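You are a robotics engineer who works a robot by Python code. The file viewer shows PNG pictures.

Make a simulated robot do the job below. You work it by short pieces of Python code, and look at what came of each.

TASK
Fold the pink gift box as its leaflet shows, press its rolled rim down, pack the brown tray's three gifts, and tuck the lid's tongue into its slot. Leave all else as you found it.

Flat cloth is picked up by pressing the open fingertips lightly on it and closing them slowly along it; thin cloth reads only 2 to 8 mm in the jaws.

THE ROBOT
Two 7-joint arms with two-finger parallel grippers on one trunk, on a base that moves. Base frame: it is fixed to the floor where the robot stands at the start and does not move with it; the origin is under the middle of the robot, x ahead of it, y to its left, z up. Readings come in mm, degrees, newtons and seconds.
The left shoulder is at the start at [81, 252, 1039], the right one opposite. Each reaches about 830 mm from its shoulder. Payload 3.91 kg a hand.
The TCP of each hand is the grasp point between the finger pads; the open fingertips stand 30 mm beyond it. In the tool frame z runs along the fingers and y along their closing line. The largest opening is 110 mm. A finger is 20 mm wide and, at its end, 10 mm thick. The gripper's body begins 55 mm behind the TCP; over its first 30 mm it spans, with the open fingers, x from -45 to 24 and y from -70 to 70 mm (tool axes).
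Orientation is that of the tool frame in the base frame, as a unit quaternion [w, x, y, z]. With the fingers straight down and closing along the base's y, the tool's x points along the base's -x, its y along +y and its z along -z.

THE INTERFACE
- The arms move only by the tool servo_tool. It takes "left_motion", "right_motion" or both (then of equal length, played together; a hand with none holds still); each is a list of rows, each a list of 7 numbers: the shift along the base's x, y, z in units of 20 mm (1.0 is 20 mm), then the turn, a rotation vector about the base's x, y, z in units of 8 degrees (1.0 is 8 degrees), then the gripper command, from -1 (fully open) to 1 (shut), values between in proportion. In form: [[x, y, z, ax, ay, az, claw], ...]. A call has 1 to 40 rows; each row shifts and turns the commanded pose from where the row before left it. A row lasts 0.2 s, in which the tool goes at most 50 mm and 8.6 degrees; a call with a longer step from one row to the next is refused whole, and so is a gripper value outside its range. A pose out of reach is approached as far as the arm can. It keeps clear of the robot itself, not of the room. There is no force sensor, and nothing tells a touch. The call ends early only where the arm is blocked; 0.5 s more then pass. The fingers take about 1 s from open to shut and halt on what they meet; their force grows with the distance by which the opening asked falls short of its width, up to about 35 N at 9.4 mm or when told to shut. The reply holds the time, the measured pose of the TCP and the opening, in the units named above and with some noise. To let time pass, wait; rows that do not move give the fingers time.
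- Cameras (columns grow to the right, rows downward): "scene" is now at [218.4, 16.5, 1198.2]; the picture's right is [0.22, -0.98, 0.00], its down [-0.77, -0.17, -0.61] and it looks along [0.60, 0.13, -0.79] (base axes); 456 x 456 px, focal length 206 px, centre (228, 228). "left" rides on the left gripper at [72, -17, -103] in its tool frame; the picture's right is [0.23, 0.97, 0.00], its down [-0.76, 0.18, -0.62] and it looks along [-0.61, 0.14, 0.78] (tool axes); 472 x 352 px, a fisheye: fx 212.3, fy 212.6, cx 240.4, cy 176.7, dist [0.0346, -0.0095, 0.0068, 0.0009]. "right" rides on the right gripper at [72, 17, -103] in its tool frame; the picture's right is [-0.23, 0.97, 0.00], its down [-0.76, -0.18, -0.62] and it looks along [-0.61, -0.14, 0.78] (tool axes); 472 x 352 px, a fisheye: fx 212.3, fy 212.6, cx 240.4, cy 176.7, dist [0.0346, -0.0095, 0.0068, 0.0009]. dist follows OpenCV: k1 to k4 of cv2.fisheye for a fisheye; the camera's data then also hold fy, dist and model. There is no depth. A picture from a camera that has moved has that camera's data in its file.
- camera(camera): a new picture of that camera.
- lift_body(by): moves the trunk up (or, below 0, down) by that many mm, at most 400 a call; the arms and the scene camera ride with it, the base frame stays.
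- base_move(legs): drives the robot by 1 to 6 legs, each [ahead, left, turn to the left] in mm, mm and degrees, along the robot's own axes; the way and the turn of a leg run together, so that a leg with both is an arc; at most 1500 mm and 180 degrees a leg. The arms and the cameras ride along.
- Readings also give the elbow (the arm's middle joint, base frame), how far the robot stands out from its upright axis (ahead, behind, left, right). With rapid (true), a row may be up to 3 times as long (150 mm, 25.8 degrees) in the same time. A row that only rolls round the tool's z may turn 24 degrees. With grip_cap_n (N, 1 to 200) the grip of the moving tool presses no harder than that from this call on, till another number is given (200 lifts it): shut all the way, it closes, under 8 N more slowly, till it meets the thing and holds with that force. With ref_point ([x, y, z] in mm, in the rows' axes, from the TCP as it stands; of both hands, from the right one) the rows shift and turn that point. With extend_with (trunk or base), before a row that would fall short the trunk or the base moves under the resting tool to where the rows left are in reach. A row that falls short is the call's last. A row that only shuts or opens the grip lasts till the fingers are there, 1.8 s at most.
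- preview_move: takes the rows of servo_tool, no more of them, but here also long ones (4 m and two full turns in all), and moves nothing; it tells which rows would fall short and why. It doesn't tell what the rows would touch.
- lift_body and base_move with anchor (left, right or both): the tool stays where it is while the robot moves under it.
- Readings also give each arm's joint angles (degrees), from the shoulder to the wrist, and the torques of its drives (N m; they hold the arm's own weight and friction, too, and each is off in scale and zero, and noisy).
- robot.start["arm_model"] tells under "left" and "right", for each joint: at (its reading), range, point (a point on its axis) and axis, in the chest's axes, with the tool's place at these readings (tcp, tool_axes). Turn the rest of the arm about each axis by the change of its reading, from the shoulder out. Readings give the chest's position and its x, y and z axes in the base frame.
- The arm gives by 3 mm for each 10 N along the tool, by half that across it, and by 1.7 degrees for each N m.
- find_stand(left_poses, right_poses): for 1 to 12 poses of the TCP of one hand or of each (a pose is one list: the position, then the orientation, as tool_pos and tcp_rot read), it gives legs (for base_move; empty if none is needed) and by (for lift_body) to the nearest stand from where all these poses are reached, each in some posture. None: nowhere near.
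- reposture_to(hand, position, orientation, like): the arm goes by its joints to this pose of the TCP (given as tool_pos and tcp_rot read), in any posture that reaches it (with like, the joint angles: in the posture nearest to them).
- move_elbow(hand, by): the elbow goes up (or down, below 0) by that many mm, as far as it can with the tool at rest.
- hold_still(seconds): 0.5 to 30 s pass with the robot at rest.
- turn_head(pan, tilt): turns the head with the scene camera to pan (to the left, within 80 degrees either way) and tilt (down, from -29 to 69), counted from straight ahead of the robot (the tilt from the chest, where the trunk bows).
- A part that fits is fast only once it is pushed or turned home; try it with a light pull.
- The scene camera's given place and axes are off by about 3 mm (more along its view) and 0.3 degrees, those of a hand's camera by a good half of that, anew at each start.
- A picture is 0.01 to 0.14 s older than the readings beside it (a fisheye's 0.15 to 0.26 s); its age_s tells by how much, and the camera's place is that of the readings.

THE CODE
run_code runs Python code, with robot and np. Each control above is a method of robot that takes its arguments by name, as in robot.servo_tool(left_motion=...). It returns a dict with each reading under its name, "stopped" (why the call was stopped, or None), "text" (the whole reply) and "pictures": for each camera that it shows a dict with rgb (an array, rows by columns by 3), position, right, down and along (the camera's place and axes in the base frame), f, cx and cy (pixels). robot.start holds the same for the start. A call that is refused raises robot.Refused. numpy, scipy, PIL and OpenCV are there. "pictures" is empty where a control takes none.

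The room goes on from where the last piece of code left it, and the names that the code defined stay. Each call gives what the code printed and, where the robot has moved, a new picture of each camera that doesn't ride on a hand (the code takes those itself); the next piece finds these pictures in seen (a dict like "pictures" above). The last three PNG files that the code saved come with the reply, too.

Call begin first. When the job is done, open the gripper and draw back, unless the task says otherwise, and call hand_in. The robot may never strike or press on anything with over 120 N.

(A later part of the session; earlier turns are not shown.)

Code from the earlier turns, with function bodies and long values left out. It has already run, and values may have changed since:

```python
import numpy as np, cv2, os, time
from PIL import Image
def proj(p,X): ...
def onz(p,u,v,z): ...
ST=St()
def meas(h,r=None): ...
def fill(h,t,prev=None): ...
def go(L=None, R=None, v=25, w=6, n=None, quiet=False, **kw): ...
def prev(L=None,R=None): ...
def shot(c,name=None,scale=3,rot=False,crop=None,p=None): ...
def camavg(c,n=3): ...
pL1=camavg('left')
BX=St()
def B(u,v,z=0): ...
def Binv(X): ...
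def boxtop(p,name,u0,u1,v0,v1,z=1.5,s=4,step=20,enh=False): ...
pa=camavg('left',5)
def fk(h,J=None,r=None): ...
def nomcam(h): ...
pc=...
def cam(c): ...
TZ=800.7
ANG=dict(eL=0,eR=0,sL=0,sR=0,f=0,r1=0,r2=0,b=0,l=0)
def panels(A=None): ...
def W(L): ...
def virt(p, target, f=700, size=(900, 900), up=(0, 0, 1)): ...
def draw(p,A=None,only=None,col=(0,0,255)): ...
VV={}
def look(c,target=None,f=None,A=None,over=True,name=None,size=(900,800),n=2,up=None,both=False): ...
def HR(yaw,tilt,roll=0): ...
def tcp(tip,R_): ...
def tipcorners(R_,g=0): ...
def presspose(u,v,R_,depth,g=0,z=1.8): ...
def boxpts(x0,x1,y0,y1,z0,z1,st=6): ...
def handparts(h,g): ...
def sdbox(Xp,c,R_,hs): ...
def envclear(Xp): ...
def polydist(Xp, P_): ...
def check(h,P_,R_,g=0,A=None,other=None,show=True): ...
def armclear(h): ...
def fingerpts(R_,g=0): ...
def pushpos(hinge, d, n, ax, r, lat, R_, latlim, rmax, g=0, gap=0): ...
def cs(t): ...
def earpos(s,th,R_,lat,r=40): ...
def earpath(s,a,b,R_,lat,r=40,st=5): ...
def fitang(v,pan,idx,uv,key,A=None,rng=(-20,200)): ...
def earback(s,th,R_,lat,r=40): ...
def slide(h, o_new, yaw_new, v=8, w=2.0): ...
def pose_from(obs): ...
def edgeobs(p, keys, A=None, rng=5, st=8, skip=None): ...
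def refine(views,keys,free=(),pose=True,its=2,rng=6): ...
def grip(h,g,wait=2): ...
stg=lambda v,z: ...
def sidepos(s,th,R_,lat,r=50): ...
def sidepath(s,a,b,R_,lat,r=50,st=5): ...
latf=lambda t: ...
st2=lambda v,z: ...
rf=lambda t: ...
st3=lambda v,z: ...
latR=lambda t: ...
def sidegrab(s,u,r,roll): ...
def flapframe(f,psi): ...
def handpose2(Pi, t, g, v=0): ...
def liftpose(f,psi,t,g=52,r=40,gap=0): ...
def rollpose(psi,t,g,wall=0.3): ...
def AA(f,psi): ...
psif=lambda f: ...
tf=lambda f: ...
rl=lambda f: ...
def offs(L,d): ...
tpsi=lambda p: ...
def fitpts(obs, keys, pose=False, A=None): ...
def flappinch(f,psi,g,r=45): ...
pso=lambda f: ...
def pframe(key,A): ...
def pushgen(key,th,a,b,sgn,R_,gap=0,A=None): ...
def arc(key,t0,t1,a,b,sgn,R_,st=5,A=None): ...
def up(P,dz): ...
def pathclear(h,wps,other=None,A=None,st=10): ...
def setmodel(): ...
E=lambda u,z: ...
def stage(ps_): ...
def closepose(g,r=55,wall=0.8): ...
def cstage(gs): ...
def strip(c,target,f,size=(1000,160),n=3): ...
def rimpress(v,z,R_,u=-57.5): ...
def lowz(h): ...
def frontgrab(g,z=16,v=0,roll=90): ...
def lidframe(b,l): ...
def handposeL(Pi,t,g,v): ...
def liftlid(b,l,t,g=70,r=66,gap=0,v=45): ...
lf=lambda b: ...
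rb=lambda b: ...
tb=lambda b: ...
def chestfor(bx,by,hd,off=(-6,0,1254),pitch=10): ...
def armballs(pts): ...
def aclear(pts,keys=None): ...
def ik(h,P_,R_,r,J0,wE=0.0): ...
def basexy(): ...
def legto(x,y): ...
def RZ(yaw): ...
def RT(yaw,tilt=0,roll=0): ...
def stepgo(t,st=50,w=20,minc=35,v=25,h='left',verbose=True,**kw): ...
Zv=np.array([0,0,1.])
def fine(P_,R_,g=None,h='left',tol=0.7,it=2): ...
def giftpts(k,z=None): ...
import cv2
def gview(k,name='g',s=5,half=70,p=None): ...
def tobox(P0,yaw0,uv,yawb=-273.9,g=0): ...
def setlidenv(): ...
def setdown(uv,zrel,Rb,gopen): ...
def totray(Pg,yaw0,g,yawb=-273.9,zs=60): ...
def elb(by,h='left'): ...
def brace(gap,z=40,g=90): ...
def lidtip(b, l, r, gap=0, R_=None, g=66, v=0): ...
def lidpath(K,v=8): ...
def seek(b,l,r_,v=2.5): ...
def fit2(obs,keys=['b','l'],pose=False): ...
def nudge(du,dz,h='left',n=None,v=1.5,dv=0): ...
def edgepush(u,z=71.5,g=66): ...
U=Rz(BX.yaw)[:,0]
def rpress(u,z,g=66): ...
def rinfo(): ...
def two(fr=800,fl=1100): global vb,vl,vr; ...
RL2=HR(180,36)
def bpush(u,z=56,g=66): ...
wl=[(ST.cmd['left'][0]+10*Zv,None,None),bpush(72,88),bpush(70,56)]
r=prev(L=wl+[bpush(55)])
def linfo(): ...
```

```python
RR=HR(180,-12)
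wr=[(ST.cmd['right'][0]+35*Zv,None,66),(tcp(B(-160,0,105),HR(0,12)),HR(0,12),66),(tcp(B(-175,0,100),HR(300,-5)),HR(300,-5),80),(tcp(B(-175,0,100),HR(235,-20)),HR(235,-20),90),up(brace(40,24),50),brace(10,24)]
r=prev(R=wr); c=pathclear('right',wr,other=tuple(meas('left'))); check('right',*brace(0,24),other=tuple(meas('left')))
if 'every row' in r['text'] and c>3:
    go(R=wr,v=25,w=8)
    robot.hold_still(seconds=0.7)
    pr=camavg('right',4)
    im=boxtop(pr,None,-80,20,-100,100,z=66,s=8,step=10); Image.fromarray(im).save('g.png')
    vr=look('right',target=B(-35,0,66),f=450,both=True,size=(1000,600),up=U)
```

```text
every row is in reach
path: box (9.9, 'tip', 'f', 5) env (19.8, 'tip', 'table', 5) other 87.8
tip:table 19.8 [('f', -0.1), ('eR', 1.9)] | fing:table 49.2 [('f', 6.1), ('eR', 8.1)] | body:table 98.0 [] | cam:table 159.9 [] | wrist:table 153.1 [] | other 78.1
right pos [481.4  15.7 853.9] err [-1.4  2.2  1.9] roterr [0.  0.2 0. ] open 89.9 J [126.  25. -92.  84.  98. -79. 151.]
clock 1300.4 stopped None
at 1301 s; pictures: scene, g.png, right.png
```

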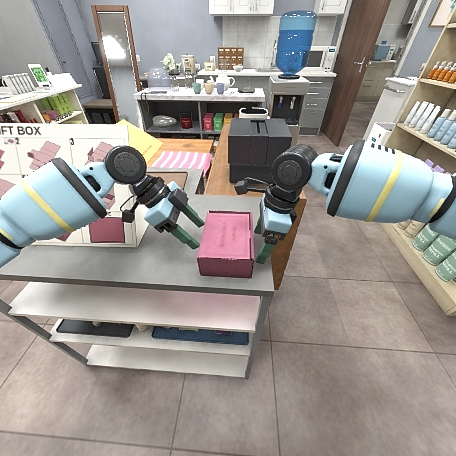

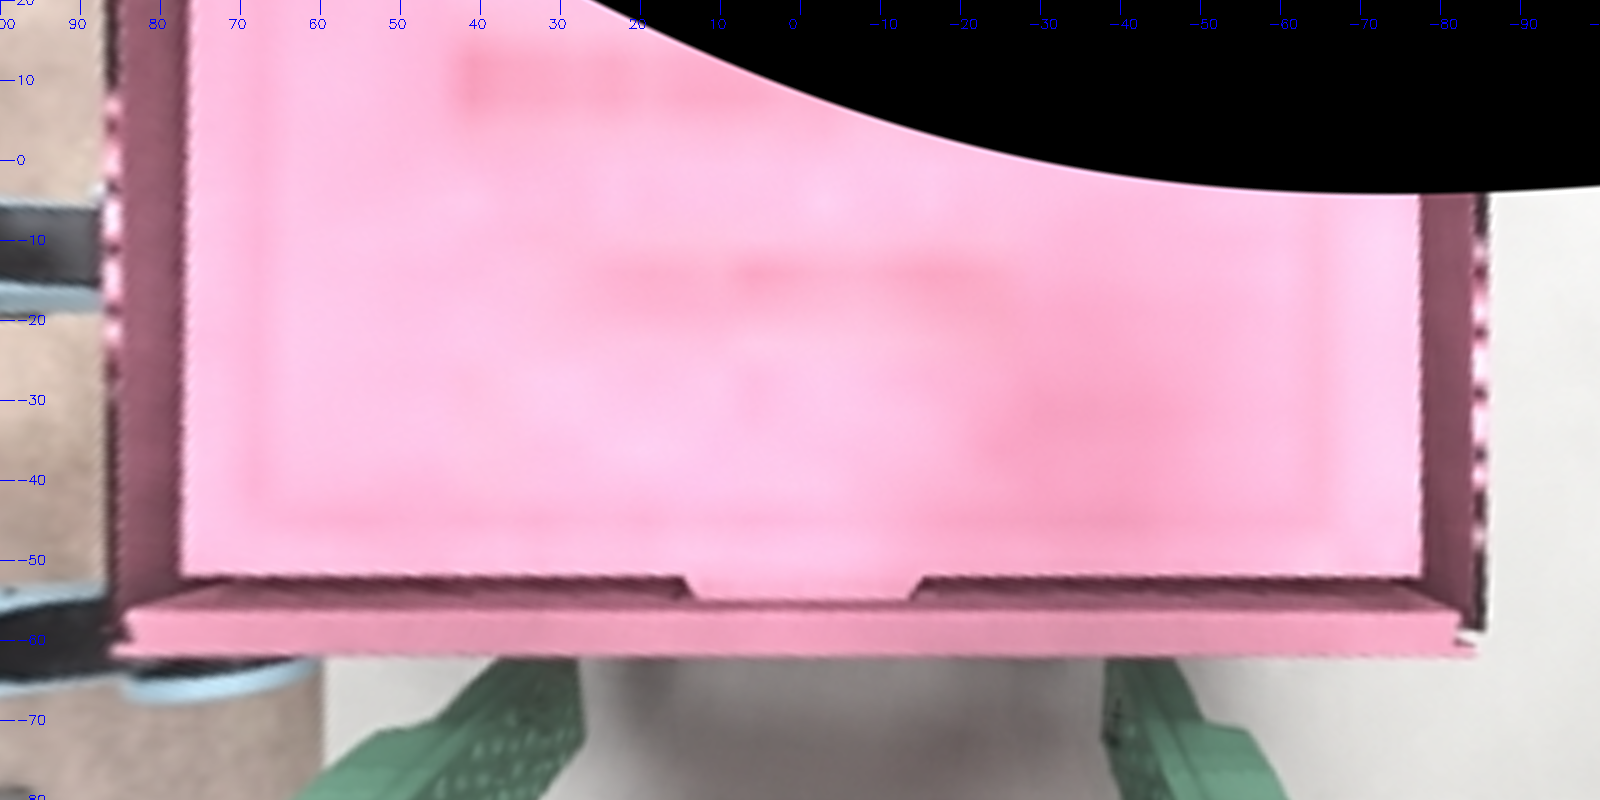

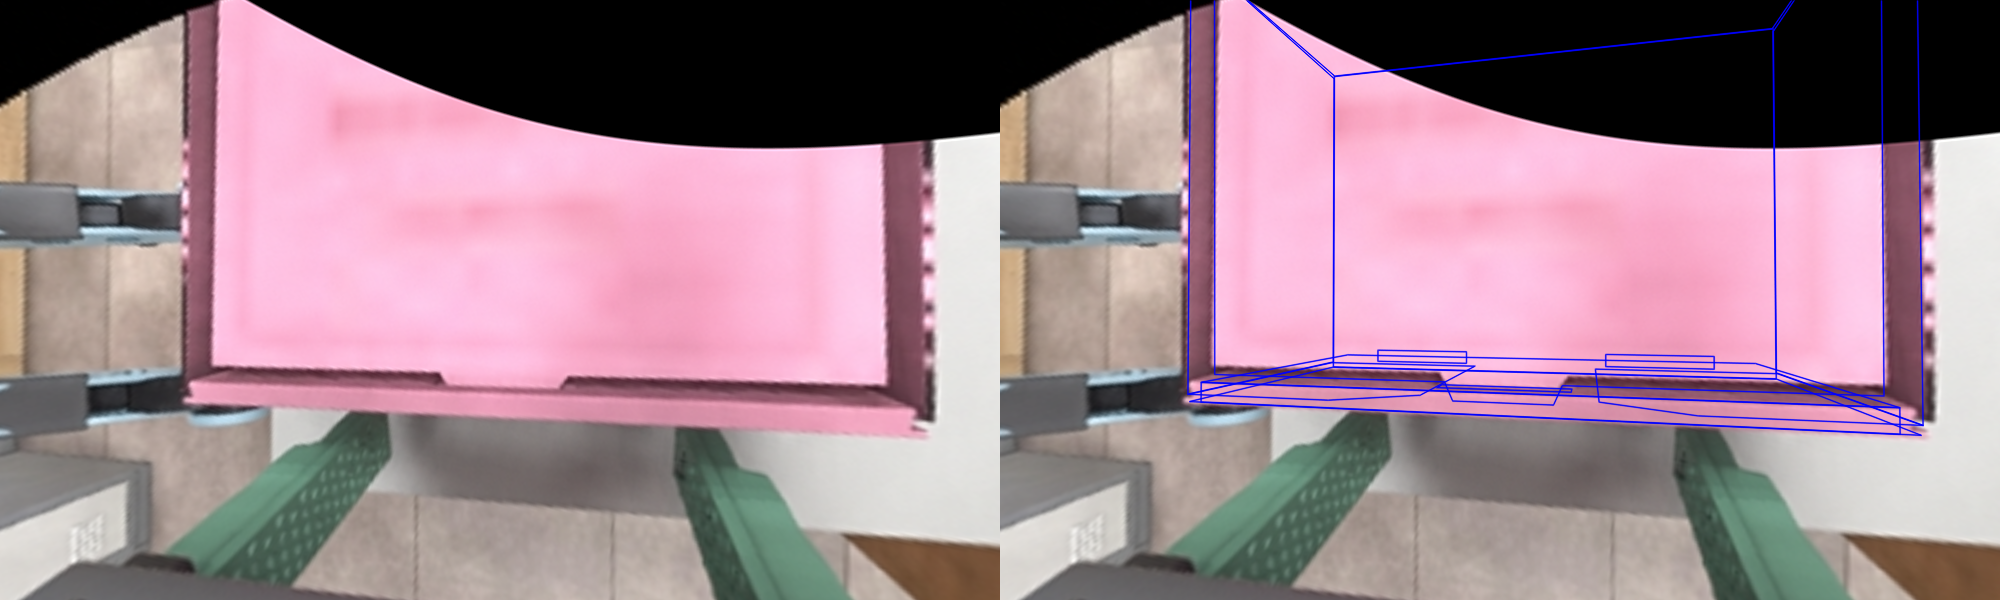

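```python
def camto(h,R_,C,g=90):
    s=-1 if h=='left' else 1
    return (C-R_@np.array([72,s*17,-103.]),R_,g)
print(Binv(pr['position']))
t1=camto('right',RR,B(-28,80,178)); t2=camto('right',RR,B(-28,-80,178))
print(Binv(t1[0]+30*RR[:,2])); check('right',*t1,other=tuple(meas('left'))); check('right',*t2,other=tuple(meas('left')))
pathclear('right',[t1,t2],other=tuple(meas('left'))); r=prev(R=[t1,t2])
```

```text
[-36.3 -19.9 167.9]
[-70.8  97.   32.9]
tip:table 30.9 [('f', -0.9), ('eL', 1.1)] | fing:table 60.2 [('f', 5.3), ('r1', 6.0)] | body:table 108.7 [] | cam:table 170.9 [] | wrist:table 164.0 [] | other 85.1
tip:table 30.9 [('f', -0.9), ('eR', 3.8)] | fing:table 60.2 [('f', 5.3), ('r1', 6.0)] | body:table 108.6 [] | cam:table 170.9 [] | wrist:table 163.9 [] | other 85.6
path: box (-0.9, 'tip', 'f', 0) env (20.9, 'tip', 'table', 0) other 81.5
every row is in reach
at 1301 s; pictures: scene
```

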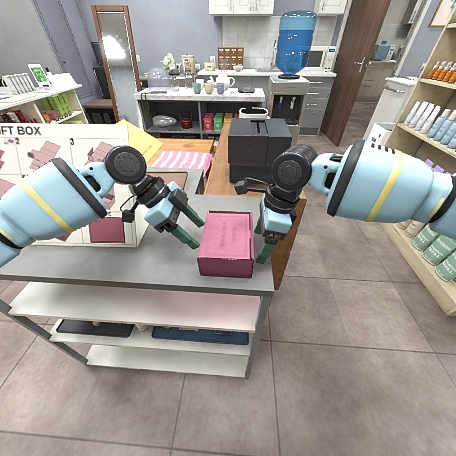

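```python
R3=HR(180,-3)
t0=camto('right',R3,B(-20,-17,172)); t1=camto('right',R3,B(-20,80,172)); t2=camto('right',R3,B(-20,-80,172))
c=pathclear('right',[t0,t1,t2],other=tuple(meas('left'))); r=prev(R=[t0,t1,t2])
SV=[]
if c>5 and 'every row' in r['text']:
    go(R=t0,v=10,w=4,quiet=True)
    for t in(t1,t2):
        go(R=t,v=20,quiet=True); robot.hold_still(seconds=0.7); p=camavg('right',5); SV.append(p); print(Binv(p['position']))
    ims=[]
    for p,s in zip(SV,(1,-1)):
        v=virt(p,B(-42,s*80,30),1500,(500,800),U)
        g=v['rgb'].astype(np.float32); e=np.clip(255*(g/170)**0.6,0,255).astype(np.uint8)
        v['rgb']=e; ims+= [e,draw(v)]
    Image.fromarray(np.hstack(ims)).save('g.png')
```

```text
path: box (11.4, 'tip', 'f', 0) env (27.3, 'tip', 'table', 0) other 70.2
every row is in reach
[-17.6  77.1 172.9]
[-17.9 -83.1 172. ]
at 1307 s; pictures: scene, g.png
```

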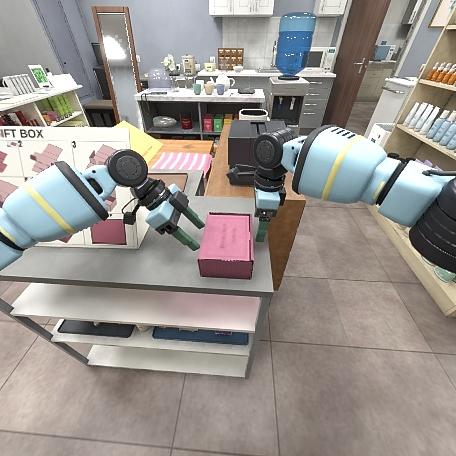

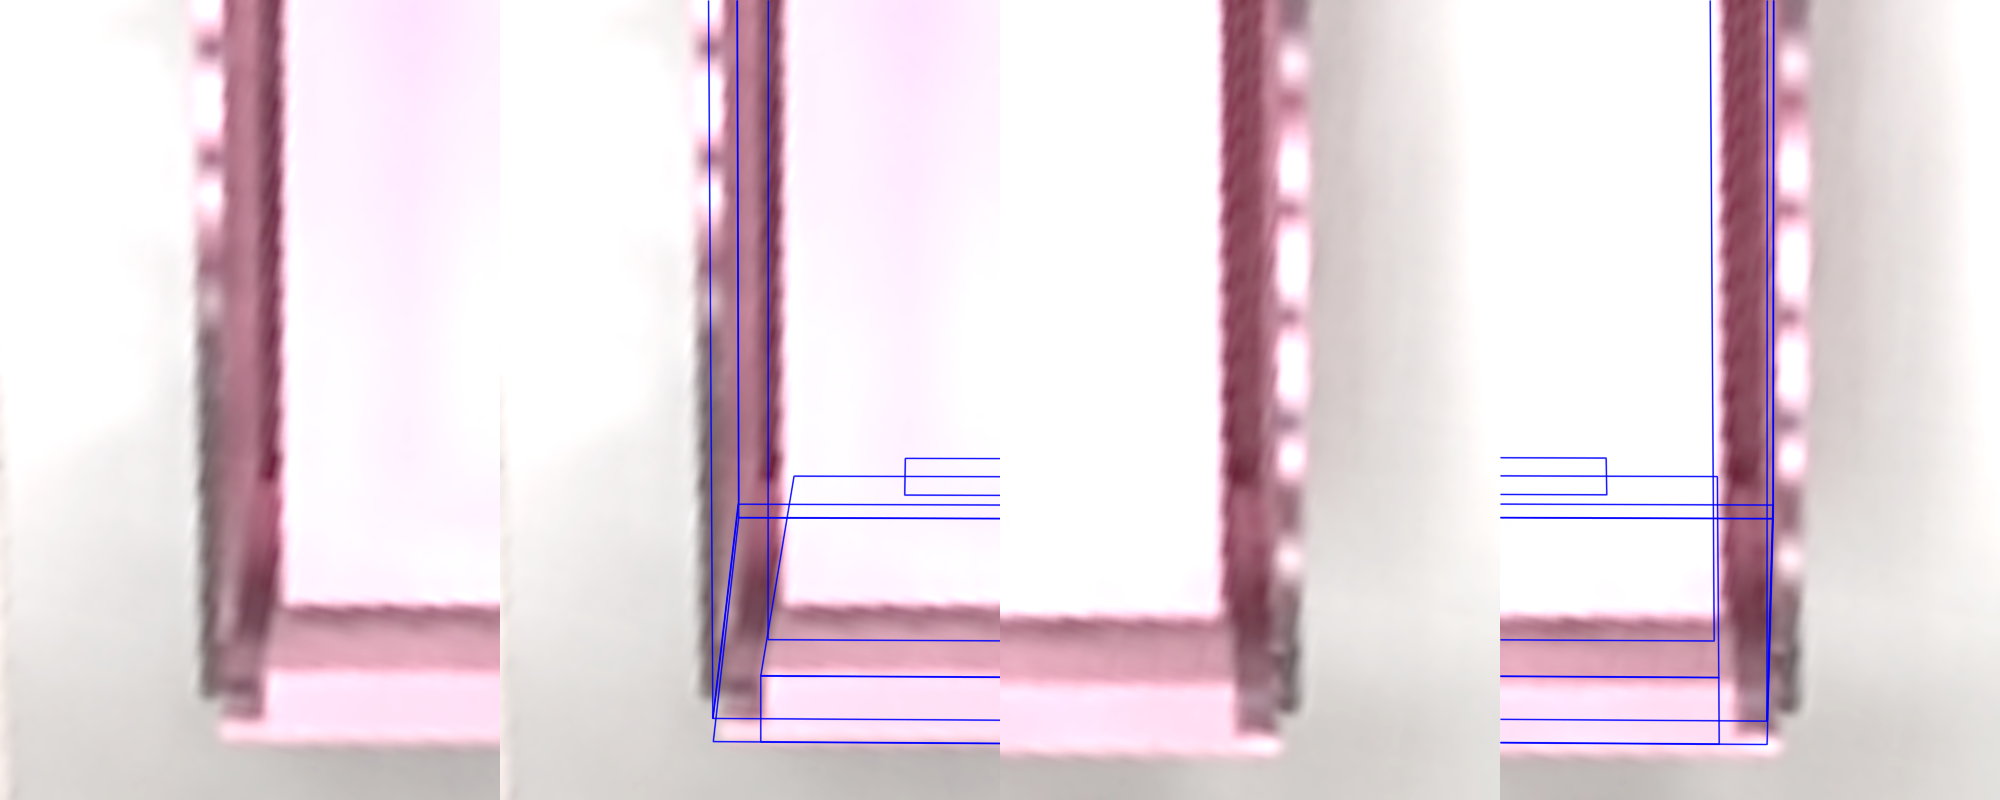

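```python
def slit(s,vv=91):
    t=camto('right',R3,B(-20,s*vv,172)); go(R=t,v=20,quiet=True); fine(t[0],R3,h='right',tol=1.2,it=1)
    robot.hold_still(seconds=0.7); p=camavg('right',6); print(Binv(p['position']))
    v=virt(p,B(-42,s*77,30),1500,(500,800),U)
    g=v['rgb'].astype(np.float32); e=np.clip(255*(g/200)**0.75,0,255).astype(np.uint8)
    v['rgb']=e; return [e,draw(v)],v
a,va=slit(-1); b,vb2=slit(1)
Image.fromarray(np.hstack(b+a)).save('g.png')
```

```text
fine err [ 1.1 -0.4 -0.5] open 89.9 (178, 'table')
[-20.5 -95.6 170.8]
fine err [-0.4 -0.5  1.9] open 89.9 (192, 'table')
[-20.   86.6 174.2]
at 1312 s; pictures: scene, g.png
```

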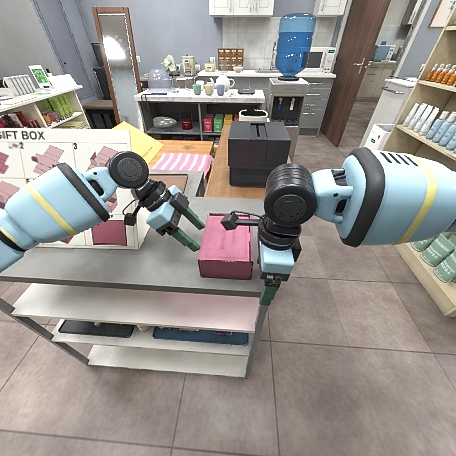

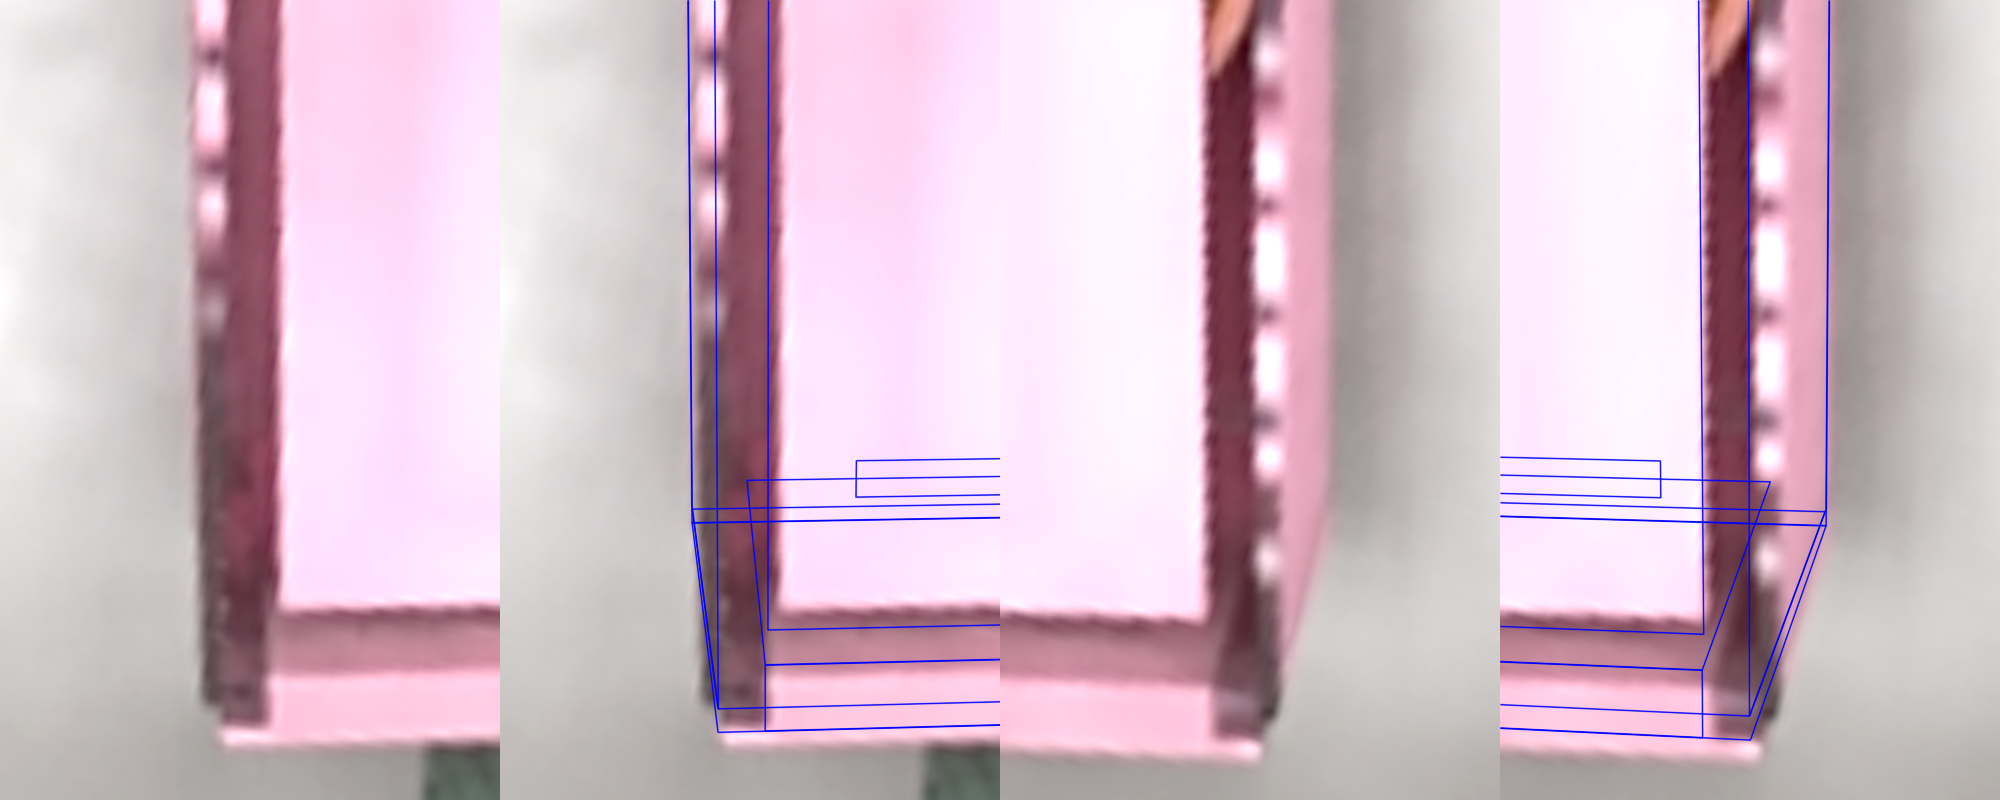

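```python
ims=[]
for v,(x0,x1) in((vb2,(200,300)),(va,(185,285))):
    g=(v['rgb'].astype(np.float32)/255)**(1/0.75)*200
    c=g[250:760,x0:x1]
    e=np.clip((c-np.array([60,15,25]))*np.array([4.,7,6]),0,255).astype(np.uint8)
    e=cv2.resize(e,None,fx=3,fy=2,interpolation=cv2.INTER_CUBIC); e=np.ascontiguousarray(e)
    for u in(-40,-46,-50,-55,-58):
        q=proj(v,B(u,76 if v is vb2 else -73,1.5)); y=int((q[1]-250)*2); cv2.line(e,(230,y),(300,y),(0,0,255),1); cv2.putText(e,str(u),(245,y-3),0,0.5,(0,0,255),1)
    ims.append(e)
    xs=(250,272) if v is vb2 else (212,240)
    prof=g[:,xs[0]:xs[1]].mean(1)
    print([(y,np.round(prof[y]).astype(int).tolist()) for y in range(340,600,12)])
Image.fromarray(np.hstack(ims)).save('g.png')
```

```text
[(340, [87, 39, 53]), (352, [88, 40, 54]), (364, [85, 38, 52]), (376, [83, 37, 51]), (388, [83, 38, 51]), (400, [80, 37, 49]), (412, [79, 37, 48]), (424, [81, 37, 49]), (436, [84, 33, 48]), (448, [89, 36, 51]), (460, [89, 36, 51]), (472, [84, 33, 47]), (484, [83, 32, 46]), (496, [84, 33, 47]), (508, [83, 32, 46]), (520, [81, 31, 45]), (532, [75, 28, 42]), (544, [70, 26, 39]), (556, [64, 25, 36]), (568, [61, 26, 35]), (580, [59, 27, 36]), (592, [62, 31, 39])]
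[(340, [70, 24, 35]), (352, [70, 24, 35]), (364, [69, 24, 35]), (376, [70, 26, 37]), (388, [72, 30, 40]), (400, [69, 30, 39]), (412, [67, 30, 39]), (424, [72, 34, 43]), (436, [71, 28, 38]), (448, [76, 28, 40]), (460, [75, 27, 40]), (472, [79, 30, 43]), (484, [79, 31, 43]), (496, [77, 30, 42]), (508, [78, 32, 44]), (520, [73, 29, 41]), (532, [68, 29, 39]), (544, [64, 27, 36]), (556, [59, 24, 33]), (568, [60, 27, 35]), (580, [61, 29, 36]), (592, [66, 33, 41])]
at 1312 s; pictures: g.png
```

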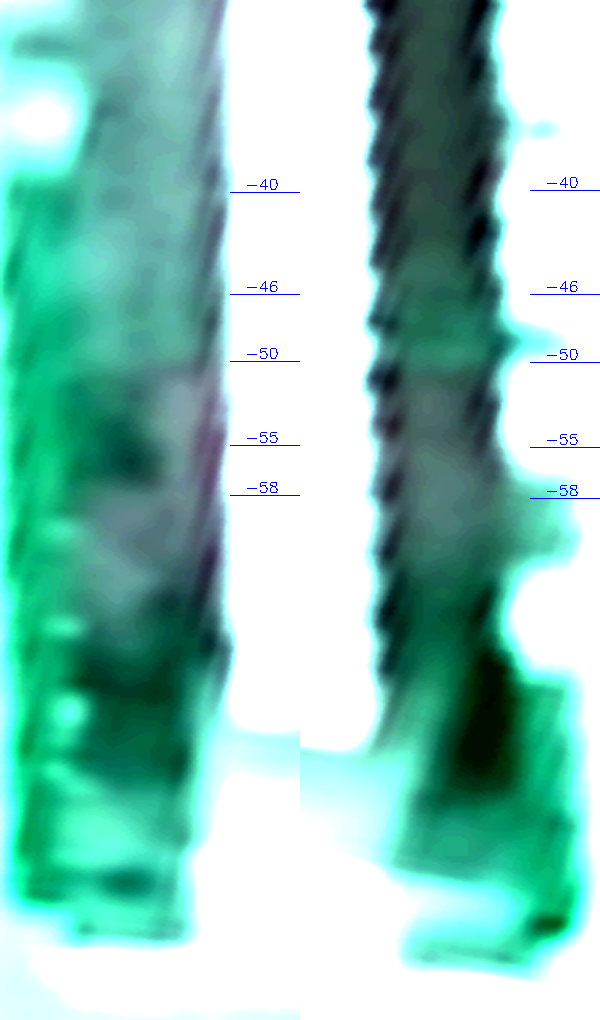

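```python
t=camto('right',R3,B(-21,-10,165)); go(R=t,v=20,quiet=True); robot.hold_still(seconds=0.7)
def topstrip(n=3):
    p=camavg('right',n); return boxtop(p,None,-68,-38,-45,45,z=65,s=12,step=10)
ims=[topstrip()]
go(L=(ST.cmd['left'][0]+12*U,None,None),v=2,quiet=True); linfo()
robot.hold_still(seconds=0.5); ims.append(topstrip())
robot.hold_still(seconds=10); ims.append(topstrip())
robot.hold_still(seconds=20); ims.append(topstrip())
Image.fromarray(np.vstack(ims)).save('g.png')
```

```text
left leading corner [72.5  0.8 58.5] t 1316.0
at 1347 s; pictures: scene, g.png
```

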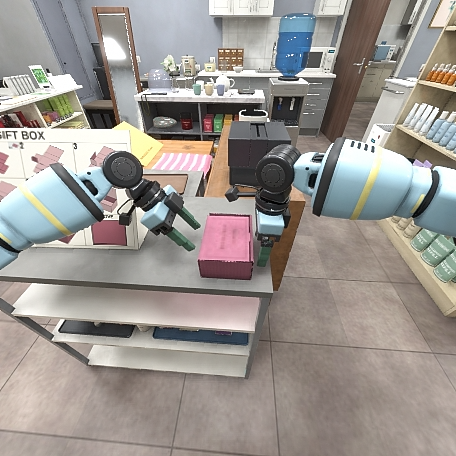

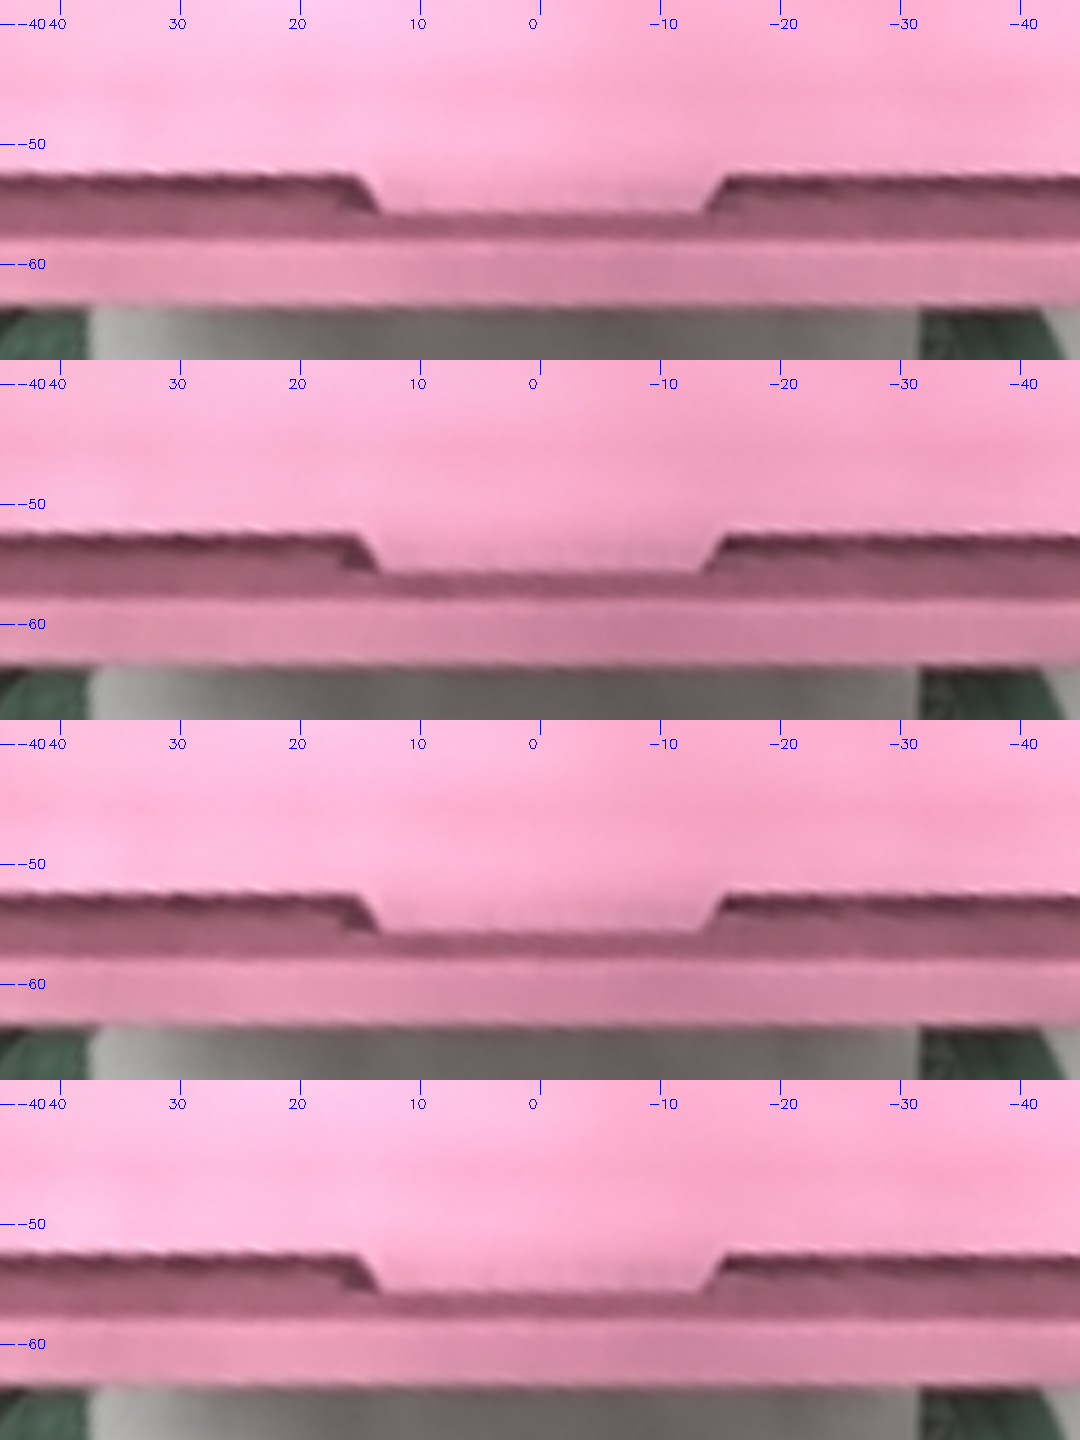

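```python
R5=HR(270,68)
t5=camto('right',R5,B(-57,158,78),110)
print(np.round(Binv(t5[0]+30*R5[:,2]),1))
wr=[(ST.cmd['right'][0]+85*Zv,None,110),(tcp(B(-95,10,150),HR(225,15)),HR(225,15),110),(tcp(B(-75,10,150),HR(270,45)),HR(270,45),110),up(t5,40),t5]
wl=[(ST.cmd['left'][0]+25*U+70*Zv,None,None)]
c0=pathclear('left',wl); 
oth=(wl[0][0],ST.cmd['left'][1],66)
c=pathclear('right',wr,other=oth); r=prev(R=wr); prev(L=wl)
J=np.array(ST.last['right_joint angles'])
for P_,R_,g in [fill('right',t) for t in wr]:
    J,e,pts=ik('right',P_,R_,ST.last,J); print(np.round(J),round(e,1),np.round(pts[3]),aclear(pts))
```

```text
[-74.    7.7  94.9]
path: box (16.8, 'tip', 'l', 0) env (41.5, 'cam', 'leaf', 0) other 1000000000.0
path: box (14.1, 'tip', 'f', 0) env (37.3, 'tip', 'table', 0) other 90.6
every row is in reach
every row is in reach
[134.  21. -91.  80. 101. -92. 153.] 0.0 [ 293. -243. 1105.] (251, 'table')
[141.  17. -95.  85.  93. -99. 115.] 0.0 [ 289. -222. 1143.] (278, 'table')
[ 145.   24. -102.  115.   61.  -83.   98.] 0.0 [ 273. -264. 1155.] (249, 'table')
[ 140.   21. -112.  124.   30.  -93.  115.] 0.0 [ 287. -246. 1129.] (178, 'table')
[ 136.   19. -116.  123.   25.  -93.  118.] 0.0 [ 295. -239. 1105.] (142, 'table')
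at 1347 s; pictures: scene
```

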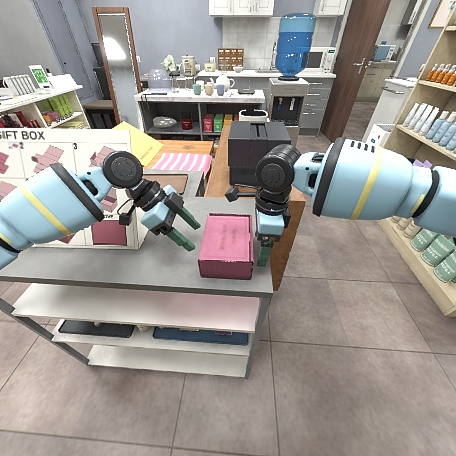

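```python
go(L=wl,v=15,quiet=True)
go(R=wr,v=20,w=7)
robot.hold_still(seconds=0.7); pP=camavg('right',6); print(Binv(pP['position']))
v=virt(pP,B(-55,80,64),2400,(900,700),(0,0,1))
Image.fromarray(np.hstack([v['rgb'],draw(v)])).save('g.png')
shot('right',p=pP,rot=True)
```

```text
right pos [448.2  30.4 907.3] err [-0.1  0.8  0.4] roterr [ 0.1  0.2 -0.3] open 109.6 J [ 137.   19. -115.  123.   26.  -94.  118.]
clock 1353.6 stopped None
[-51.2 158.4  79.8]
at 1354 s; pictures: scene, g.png, right.png
```

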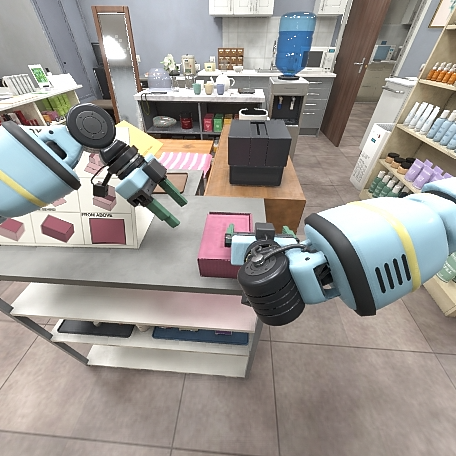

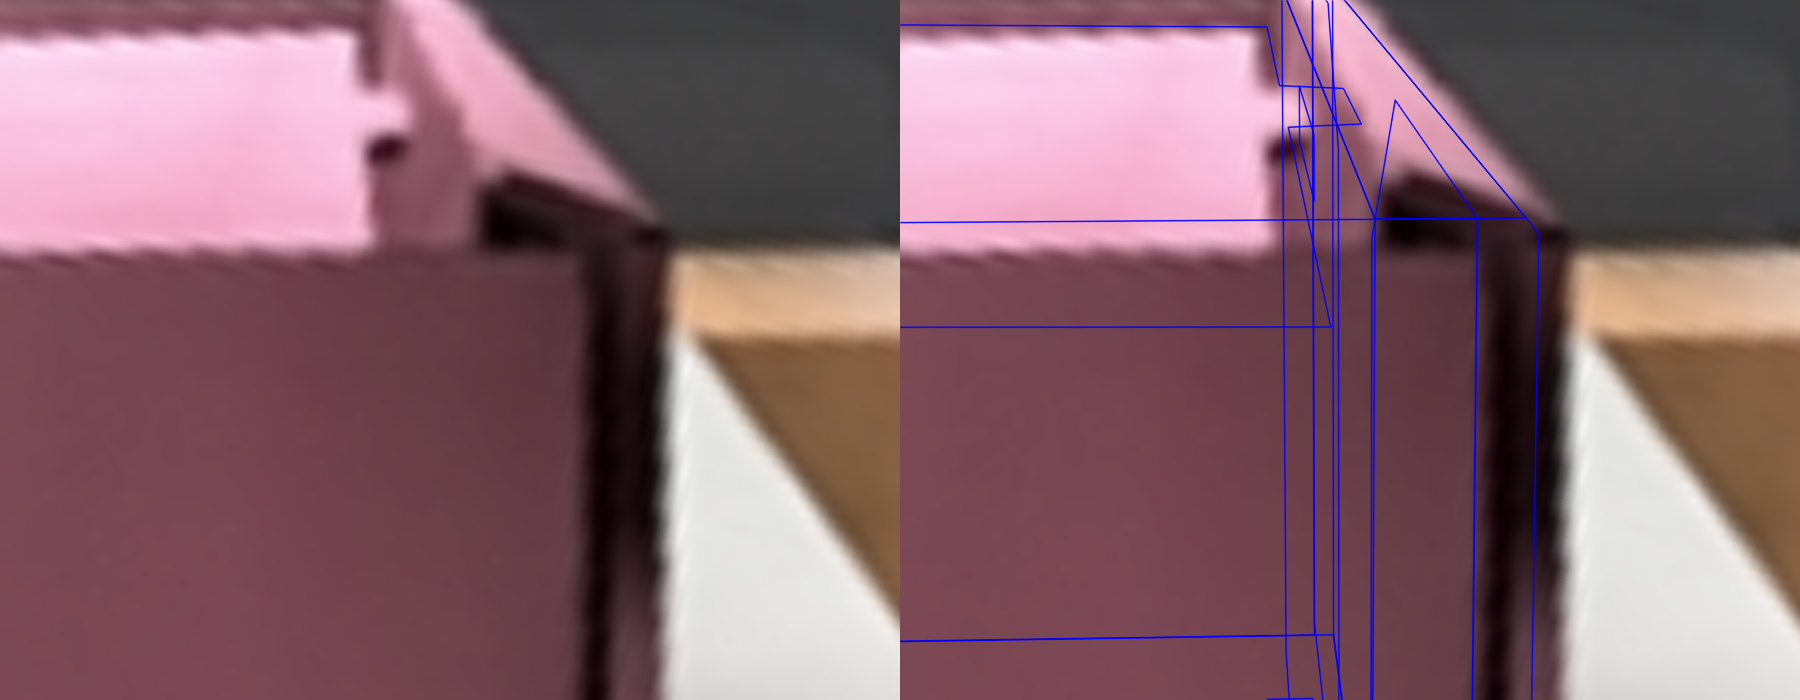

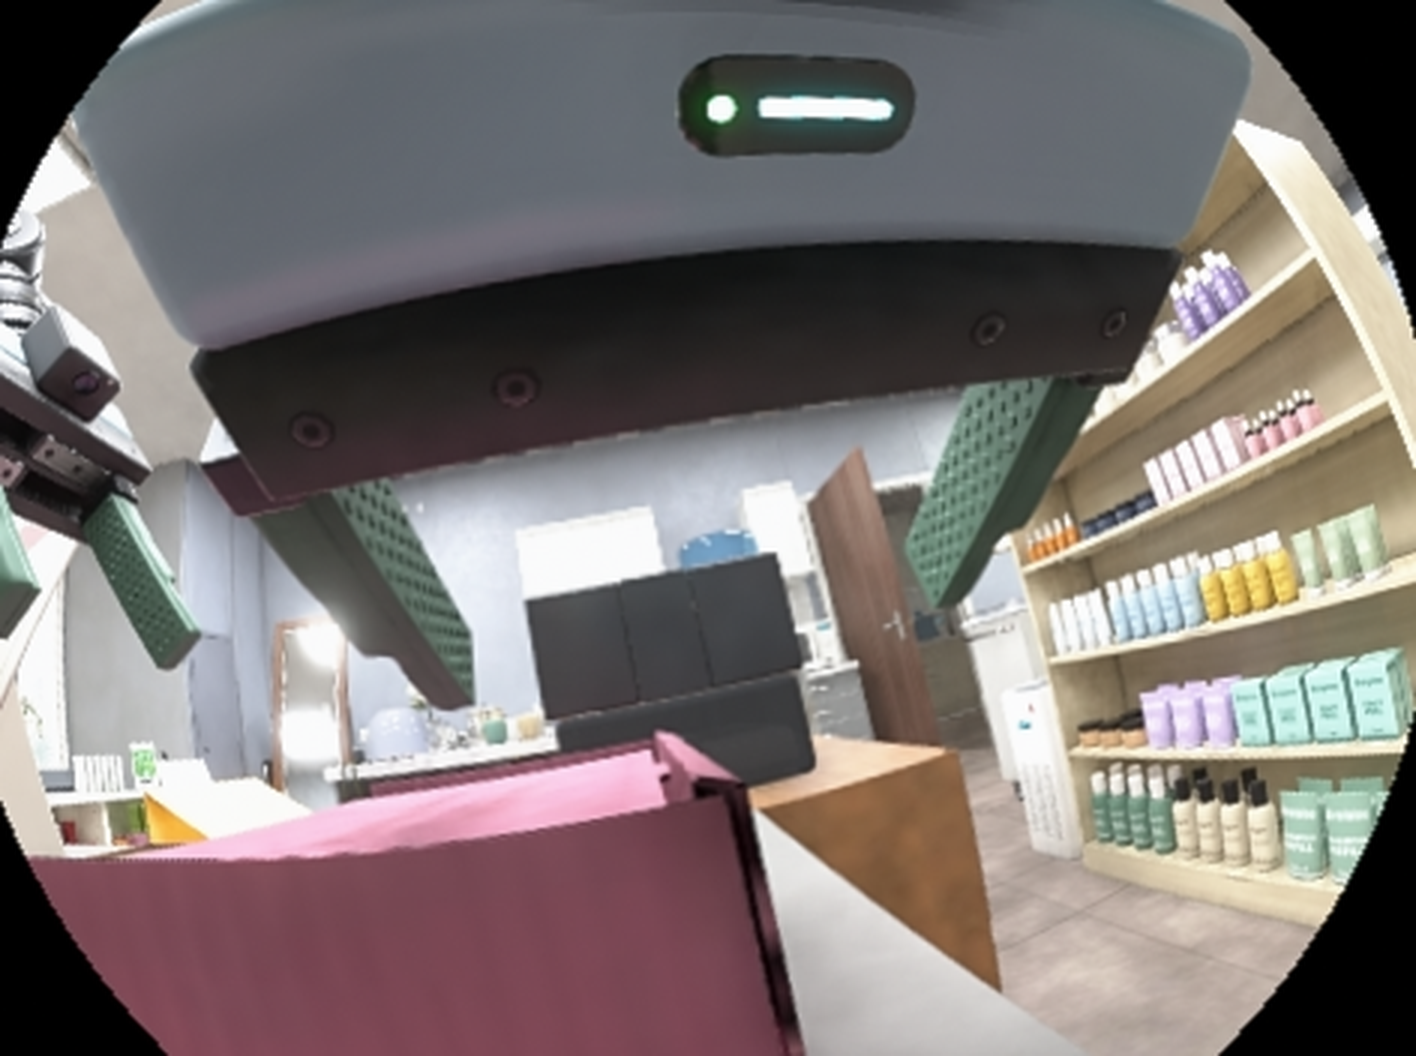

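```python
def ispic(x): return isinstance(x,dict) and 'rgb' in x and 'position' in x
L=[]
for k,x in list(globals().items()):
    if ispic(x): L.append((k,x))
    elif isinstance(x,(list,tuple)) and len(x) and len(x)<100:
        for i,y in enumerate(x):
            if ispic(y): L.append((f'{k}[{i}]',y))
    elif isinstance(x,dict) and k not in('__builtins__',):
        for kk,y in x.items():
            if ispic(y): L.append((f'{k}[{kk!r}]',y))
for k,x in L: print(k,x['rgb'].shape,np.round(x['position']),np.round(x['along'],1))
import os; print(sorted(os.listdir('.')))
```

```text
seen['scene'] (456, 456, 3) [ 127.   98. 1214.] [ 0.7 -0.  -0.7]
v (700, 900, 3) [327.  60. 881.] [ 1.  -0.1 -0.2]
S0 (456, 456, 3) [ 218.   16. 1198.] [ 0.6  0.1 -0.8]
L0 (352, 472, 3) [ 420.  322. 1065.] [ 0.6  0.1 -0.8]
R0 (352, 472, 3) [ 462. -132. 1038.] [ 0.6 -0.1 -0.8]
pS (352, 472, 3) [ 449. -237. 1159.] [-0.7  0.5 -0.4]
pL (352, 472, 3) [ 434. -221. 1302.] [-0.5  0.4 -0.8]
pL1 (352, 472, 3) [ 357.  114. 1033.] [ 0.6  0.1 -0.8]
pL2 (352, 472, 3) [ 492.  113. 1032.] [ 0.8  0.1 -0.6]
pL3 (352, 472, 3) [ 592.  143. 1011.] [ 0.8  0.1 -0.6]
p (352, 472, 3) [570.  78. 973.] [-0.2 -0.5 -0.8]
pr (352, 472, 3) [506.  64. 969.] [-0.2 -0.4 -0.9]
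pa (352, 472, 3) [346.  79. 959.] [ 0.6  0.2 -0.8]
NC['left'] (352, 472, 3) [  73.  -17. -104.] [-0.6  0.1  0.8]
NC['right'] (352, 472, 3) [  71.   18. -104.] [-0.6 -0.1  0.8]
pc (352, 472, 3) [421. 119. 936.] [ 0.6 -0.1 -0.8]
VV['scene'] (700, 700, 3) [ 124.   98. 1217.] [ 0.7  0.  -0.7]
VV['scene_raw'] (456, 456, 3) [ 124.   98. 1217.] [ 0.7 -0.  -0.7]
VV['right'] (600, 1000, 3) [506.  64. 969.] [-0.2  0.  -1. ]
VV['right_raw'] (352, 472, 3) [506.  64. 969.] [-0.2 -0.4 -0.9]
VV['left'] (300, 1000, 3) [487. 306. 921.] [-0.  -1.  -0.2]
VV['left_raw'] (352, 472, 3) [487. 306. 921.] [ 0.1 -1.  -0.3]
VV['a'] (800, 900, 3) [417.  63. 947.] [ 0.3 -0.1 -0.9]
VV['a_raw'] (352, 472, 3) [417.  63. 947.] [ 0.6 -0.2 -0.8]
v1 (350, 900, 3) [ 490.  354. 1084.] [ 0.  -0.8 -0.6]
ps (456, 456, 3) [ 125.   98. 1215.] [ 0.7 -0.  -0.7]
pl (352, 472, 3) [ 490.  354. 1084.] [ 0.1 -0.9 -0.5]
S0c (456, 456, 3) [ 217.   16. 1200.] [ 0.6  0.1 -0.8]
pL3c (352, 472, 3) [ 595.  145. 1010.] [ 0.8  0.1 -0.6]
GV[0] (352, 472, 3) [ 720.  314. 1223.] [ 0.6  0.1 -0.8]
GV[1] (352, 472, 3) [ 770.  315. 1103.] [ 0.6  0.1 -0.8]
GV[2] (352, 472, 3) [ 791.  416. 1082.] [ 0.6  0.1 -0.8]
GV[3] (352, 472, 3) [ 790.  506. 1012.] [ 0.6  0.1 -0.8]
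GV[4] (352, 472, 3) [ 780.  285. 1012.] [ 0.6  0.1 -0.8]
vr (600, 1000, 3) [506.  64. 969.] [-0.2  0.  -1. ]
vl (300, 1000, 3) [487. 306. 921.] [-0.  -1.  -0.2]
v2 (350, 900, 3) [ 490.  354. 1084.] [-0.  -0.8 -0.6]
vs (700, 700, 3) [ 124.   98. 1217.] [ 0.7  0.  -0.7]
vb (500, 800, 3) [487. 306. 921.] [ 0.  -0.9 -0.3]
SV[0] (352, 472, 3) [410.  89. 974.] [-0.2 -0.5 -0.8]
SV[1] (352, 472, 3) [570.  78. 973.] [-0.2 -0.5 -0.8]
va (800, 500, 3) [583.  74. 972.] [-0.1 -0.1 -1. ]
vb2 (800, 500, 3) [401.  87. 975.] [ 0.1 -0.2 -1. ]
pP (352, 472, 3) [327.  60. 881.] [ 0.9 -0.2  0.3]
['.link', '.mark', '.new', '.shown', 'a.png', 'b.png', 'f1.png', 'f2.png', 'feet.png', 'floor.png', 'g.png', 'leaf.png', 'left.png', 'now.json', 'pics', 'printed.txt', 'right.png', 'scene.png', 'topL.png', 'topL2.png']
at 1354 s; pictures: none, as the robot has not moved
```

```python
ims=[]
for q in (pa,pL1,pc):
    ims.append(np.array(Image.fromarray(q['rgb'][::-1,::-1]).resize((708,528),Image.BICUBIC)))
Image.fromarray(np.hstack(ims)).save('g.png')
Image.fromarray(VV['a']['rgb']).save('a.png')
```

```text
at 1354 s; pictures: a.png
```

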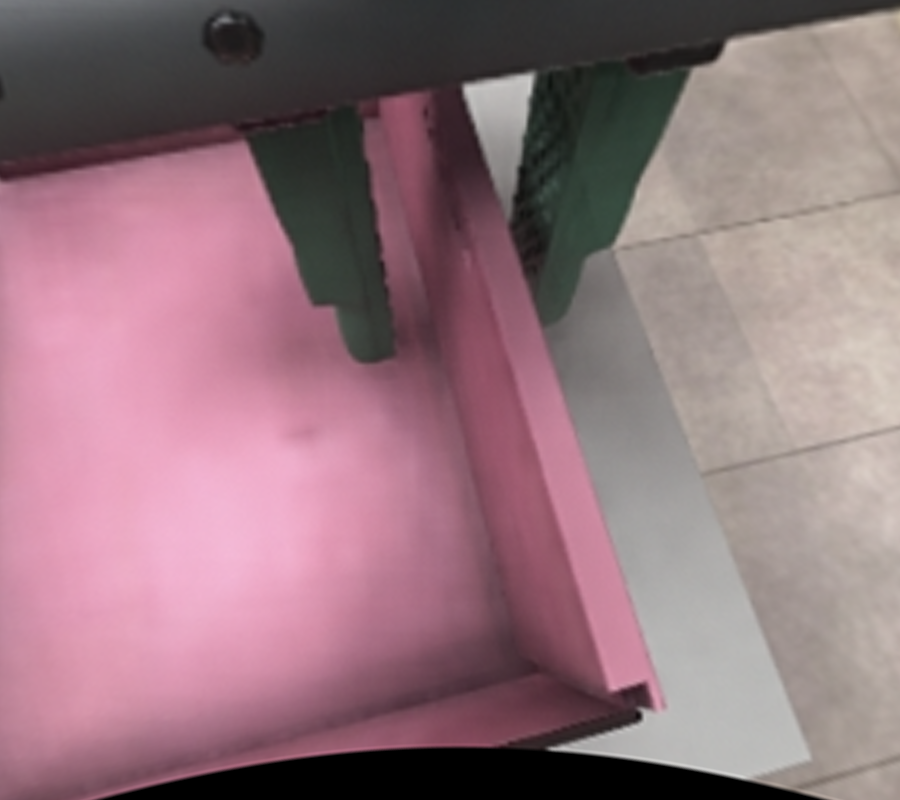

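```python
pA=VV['a_raw']
def stretch(im,lo=2,hi=98):
    g=im.astype(np.float32); a,b=np.percentile(g,[lo,hi]); return np.clip((g-a)/(b-a)*255,0,255).astype(np.uint8)
va_=VV['a']
c=onz(va_,520,655,TZ+1.6); print(c, 'cam',pA['position'])
v=virt(pA,c,2500,(800,800),U)
Image.fromarray(stretch(v['rgb'])).save('b.png'); vA=v
for nm,pt,z in(('foot',(512,645),1.6),('foot2',(480,510),1.6),('foot3',(450,400),1.6),('inner top',(610,690),70.5),('inner top2',(545,480),70.5),('outer top',(665,708),69),('outer top2',(590,480),69),('side end',(641,715),68.5)):
    print(nm,np.round(Binv(onz(va_,pt[0],pt[1],TZ+z)),1))
ims=[]
for q in (pa,pL1,pc):
    ims.append(np.array(Image.fromarray(q['rgb'][::-1,::-1].copy()).resize((708,528),Image.BICUBIC)))
Image.fromarray(np.hstack(ims)).save('f1.png')
```

```text
[408.7  47.4 802.3] cam [417.4  63.4 947.4]
foot [-57.8  73.8   1.6]
foot2 [-58.4  43.6   1.6]
foot3 [-58.1  15.    1.6]
inner top [-59.9  78.4  70.5]
inner top2 [-59.7  53.7  70.5]
outer top [-65.7  81.8  69. ]
outer top2 [-65.7  54.7  69. ]
side end [-62.9  82.   68.5]
at 1354 s; pictures: b.png
```

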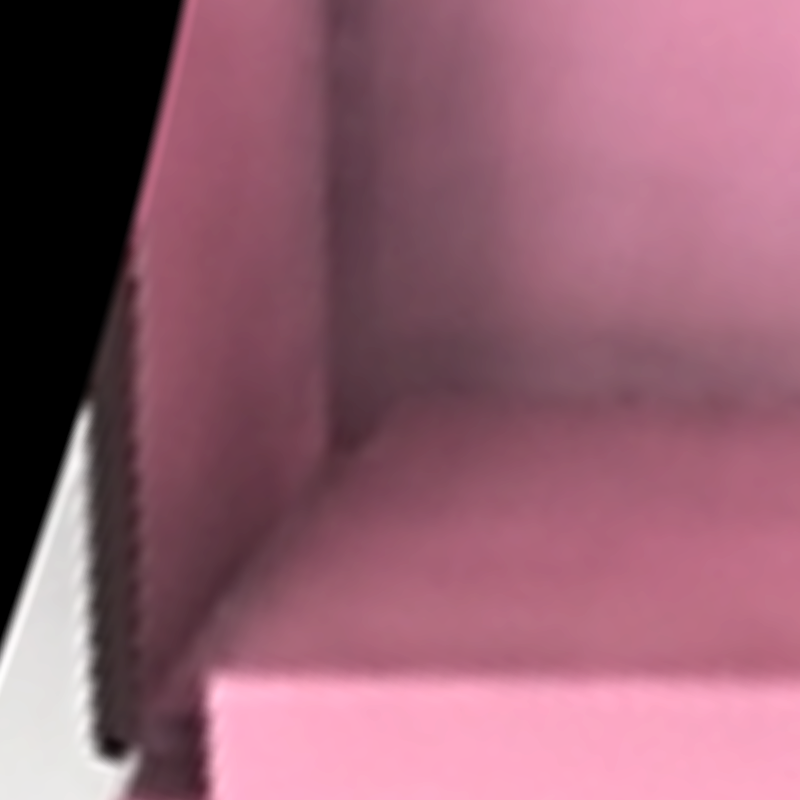

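```python
R6=HR(180,20)
t6=camto('right',R6,B(-5,84,112),90)
wr=[up(t5,45),(tcp(B(-75,10,150),HR(270,45)),HR(270,45),110),(tcp(B(-110,50,120),HR(225,25)),HR(225,25),90),up(t6,70),t6]
c=pathclear('right',wr,other=tuple(meas('left'))); r=prev(R=wr)
def slit2(t,s):
    fine(t[0],t[1],h='right',tol=1.2,it=1)
    robot.hold_still(seconds=0.7); p=camavg('right',8); print(Binv(p['position']))
    v=virt(p,B(-46,s*75,20),1300,(500,800),U)
    g=v['rgb'].astype(np.float32); lo=np.percentile(g[200:500,220:280].reshape(-1,3),3,axis=0)
    e=np.clip(255*(g/150)**0.8,0,255).astype(np.uint8); v2=dict(v,rgb=e)
    im=np.ascontiguousarray(e.copy())
    for u in(-40,-46,-50,-55,-58):
        q=proj(v,B(u,s*75,1.6)); y=int(q[1]); x0=330 if s>0 else 80; cv2.line(im,(x0,y),(x0+90,y),(0,0,255),1); cv2.putText(im,str(u),(x0+30,y-3),0,0.5,(0,0,255),1)
    return [im,draw(v2)],v,p
if c>8 and 'every row' in r['text']:
    go(R=wr,v=20,w=7)
    a,vS,pC=slit2(t6,1); Image.fromarray(np.hstack(a)).save('g.png')
```

```text
path: box (14.6, 'body', 'f', 4) env (8.2, 'tip', 'table', 4) other 62.8
every row is in reach
right pos [378.4   1.6 841.1] err [-2.3  1.5  0.6] roterr [ 0.1  0.1 -0.4] open 90.2 J [ 141.   14. -115.   99.  102.  -88.  173.]
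clock 1360.0 stopped None
fine err [ 0.1 -0.2  1.3] open 90.2 (158, 'table')
[ -4.1  79.8 114. ]
at 1361 s; pictures: scene, g.png
```

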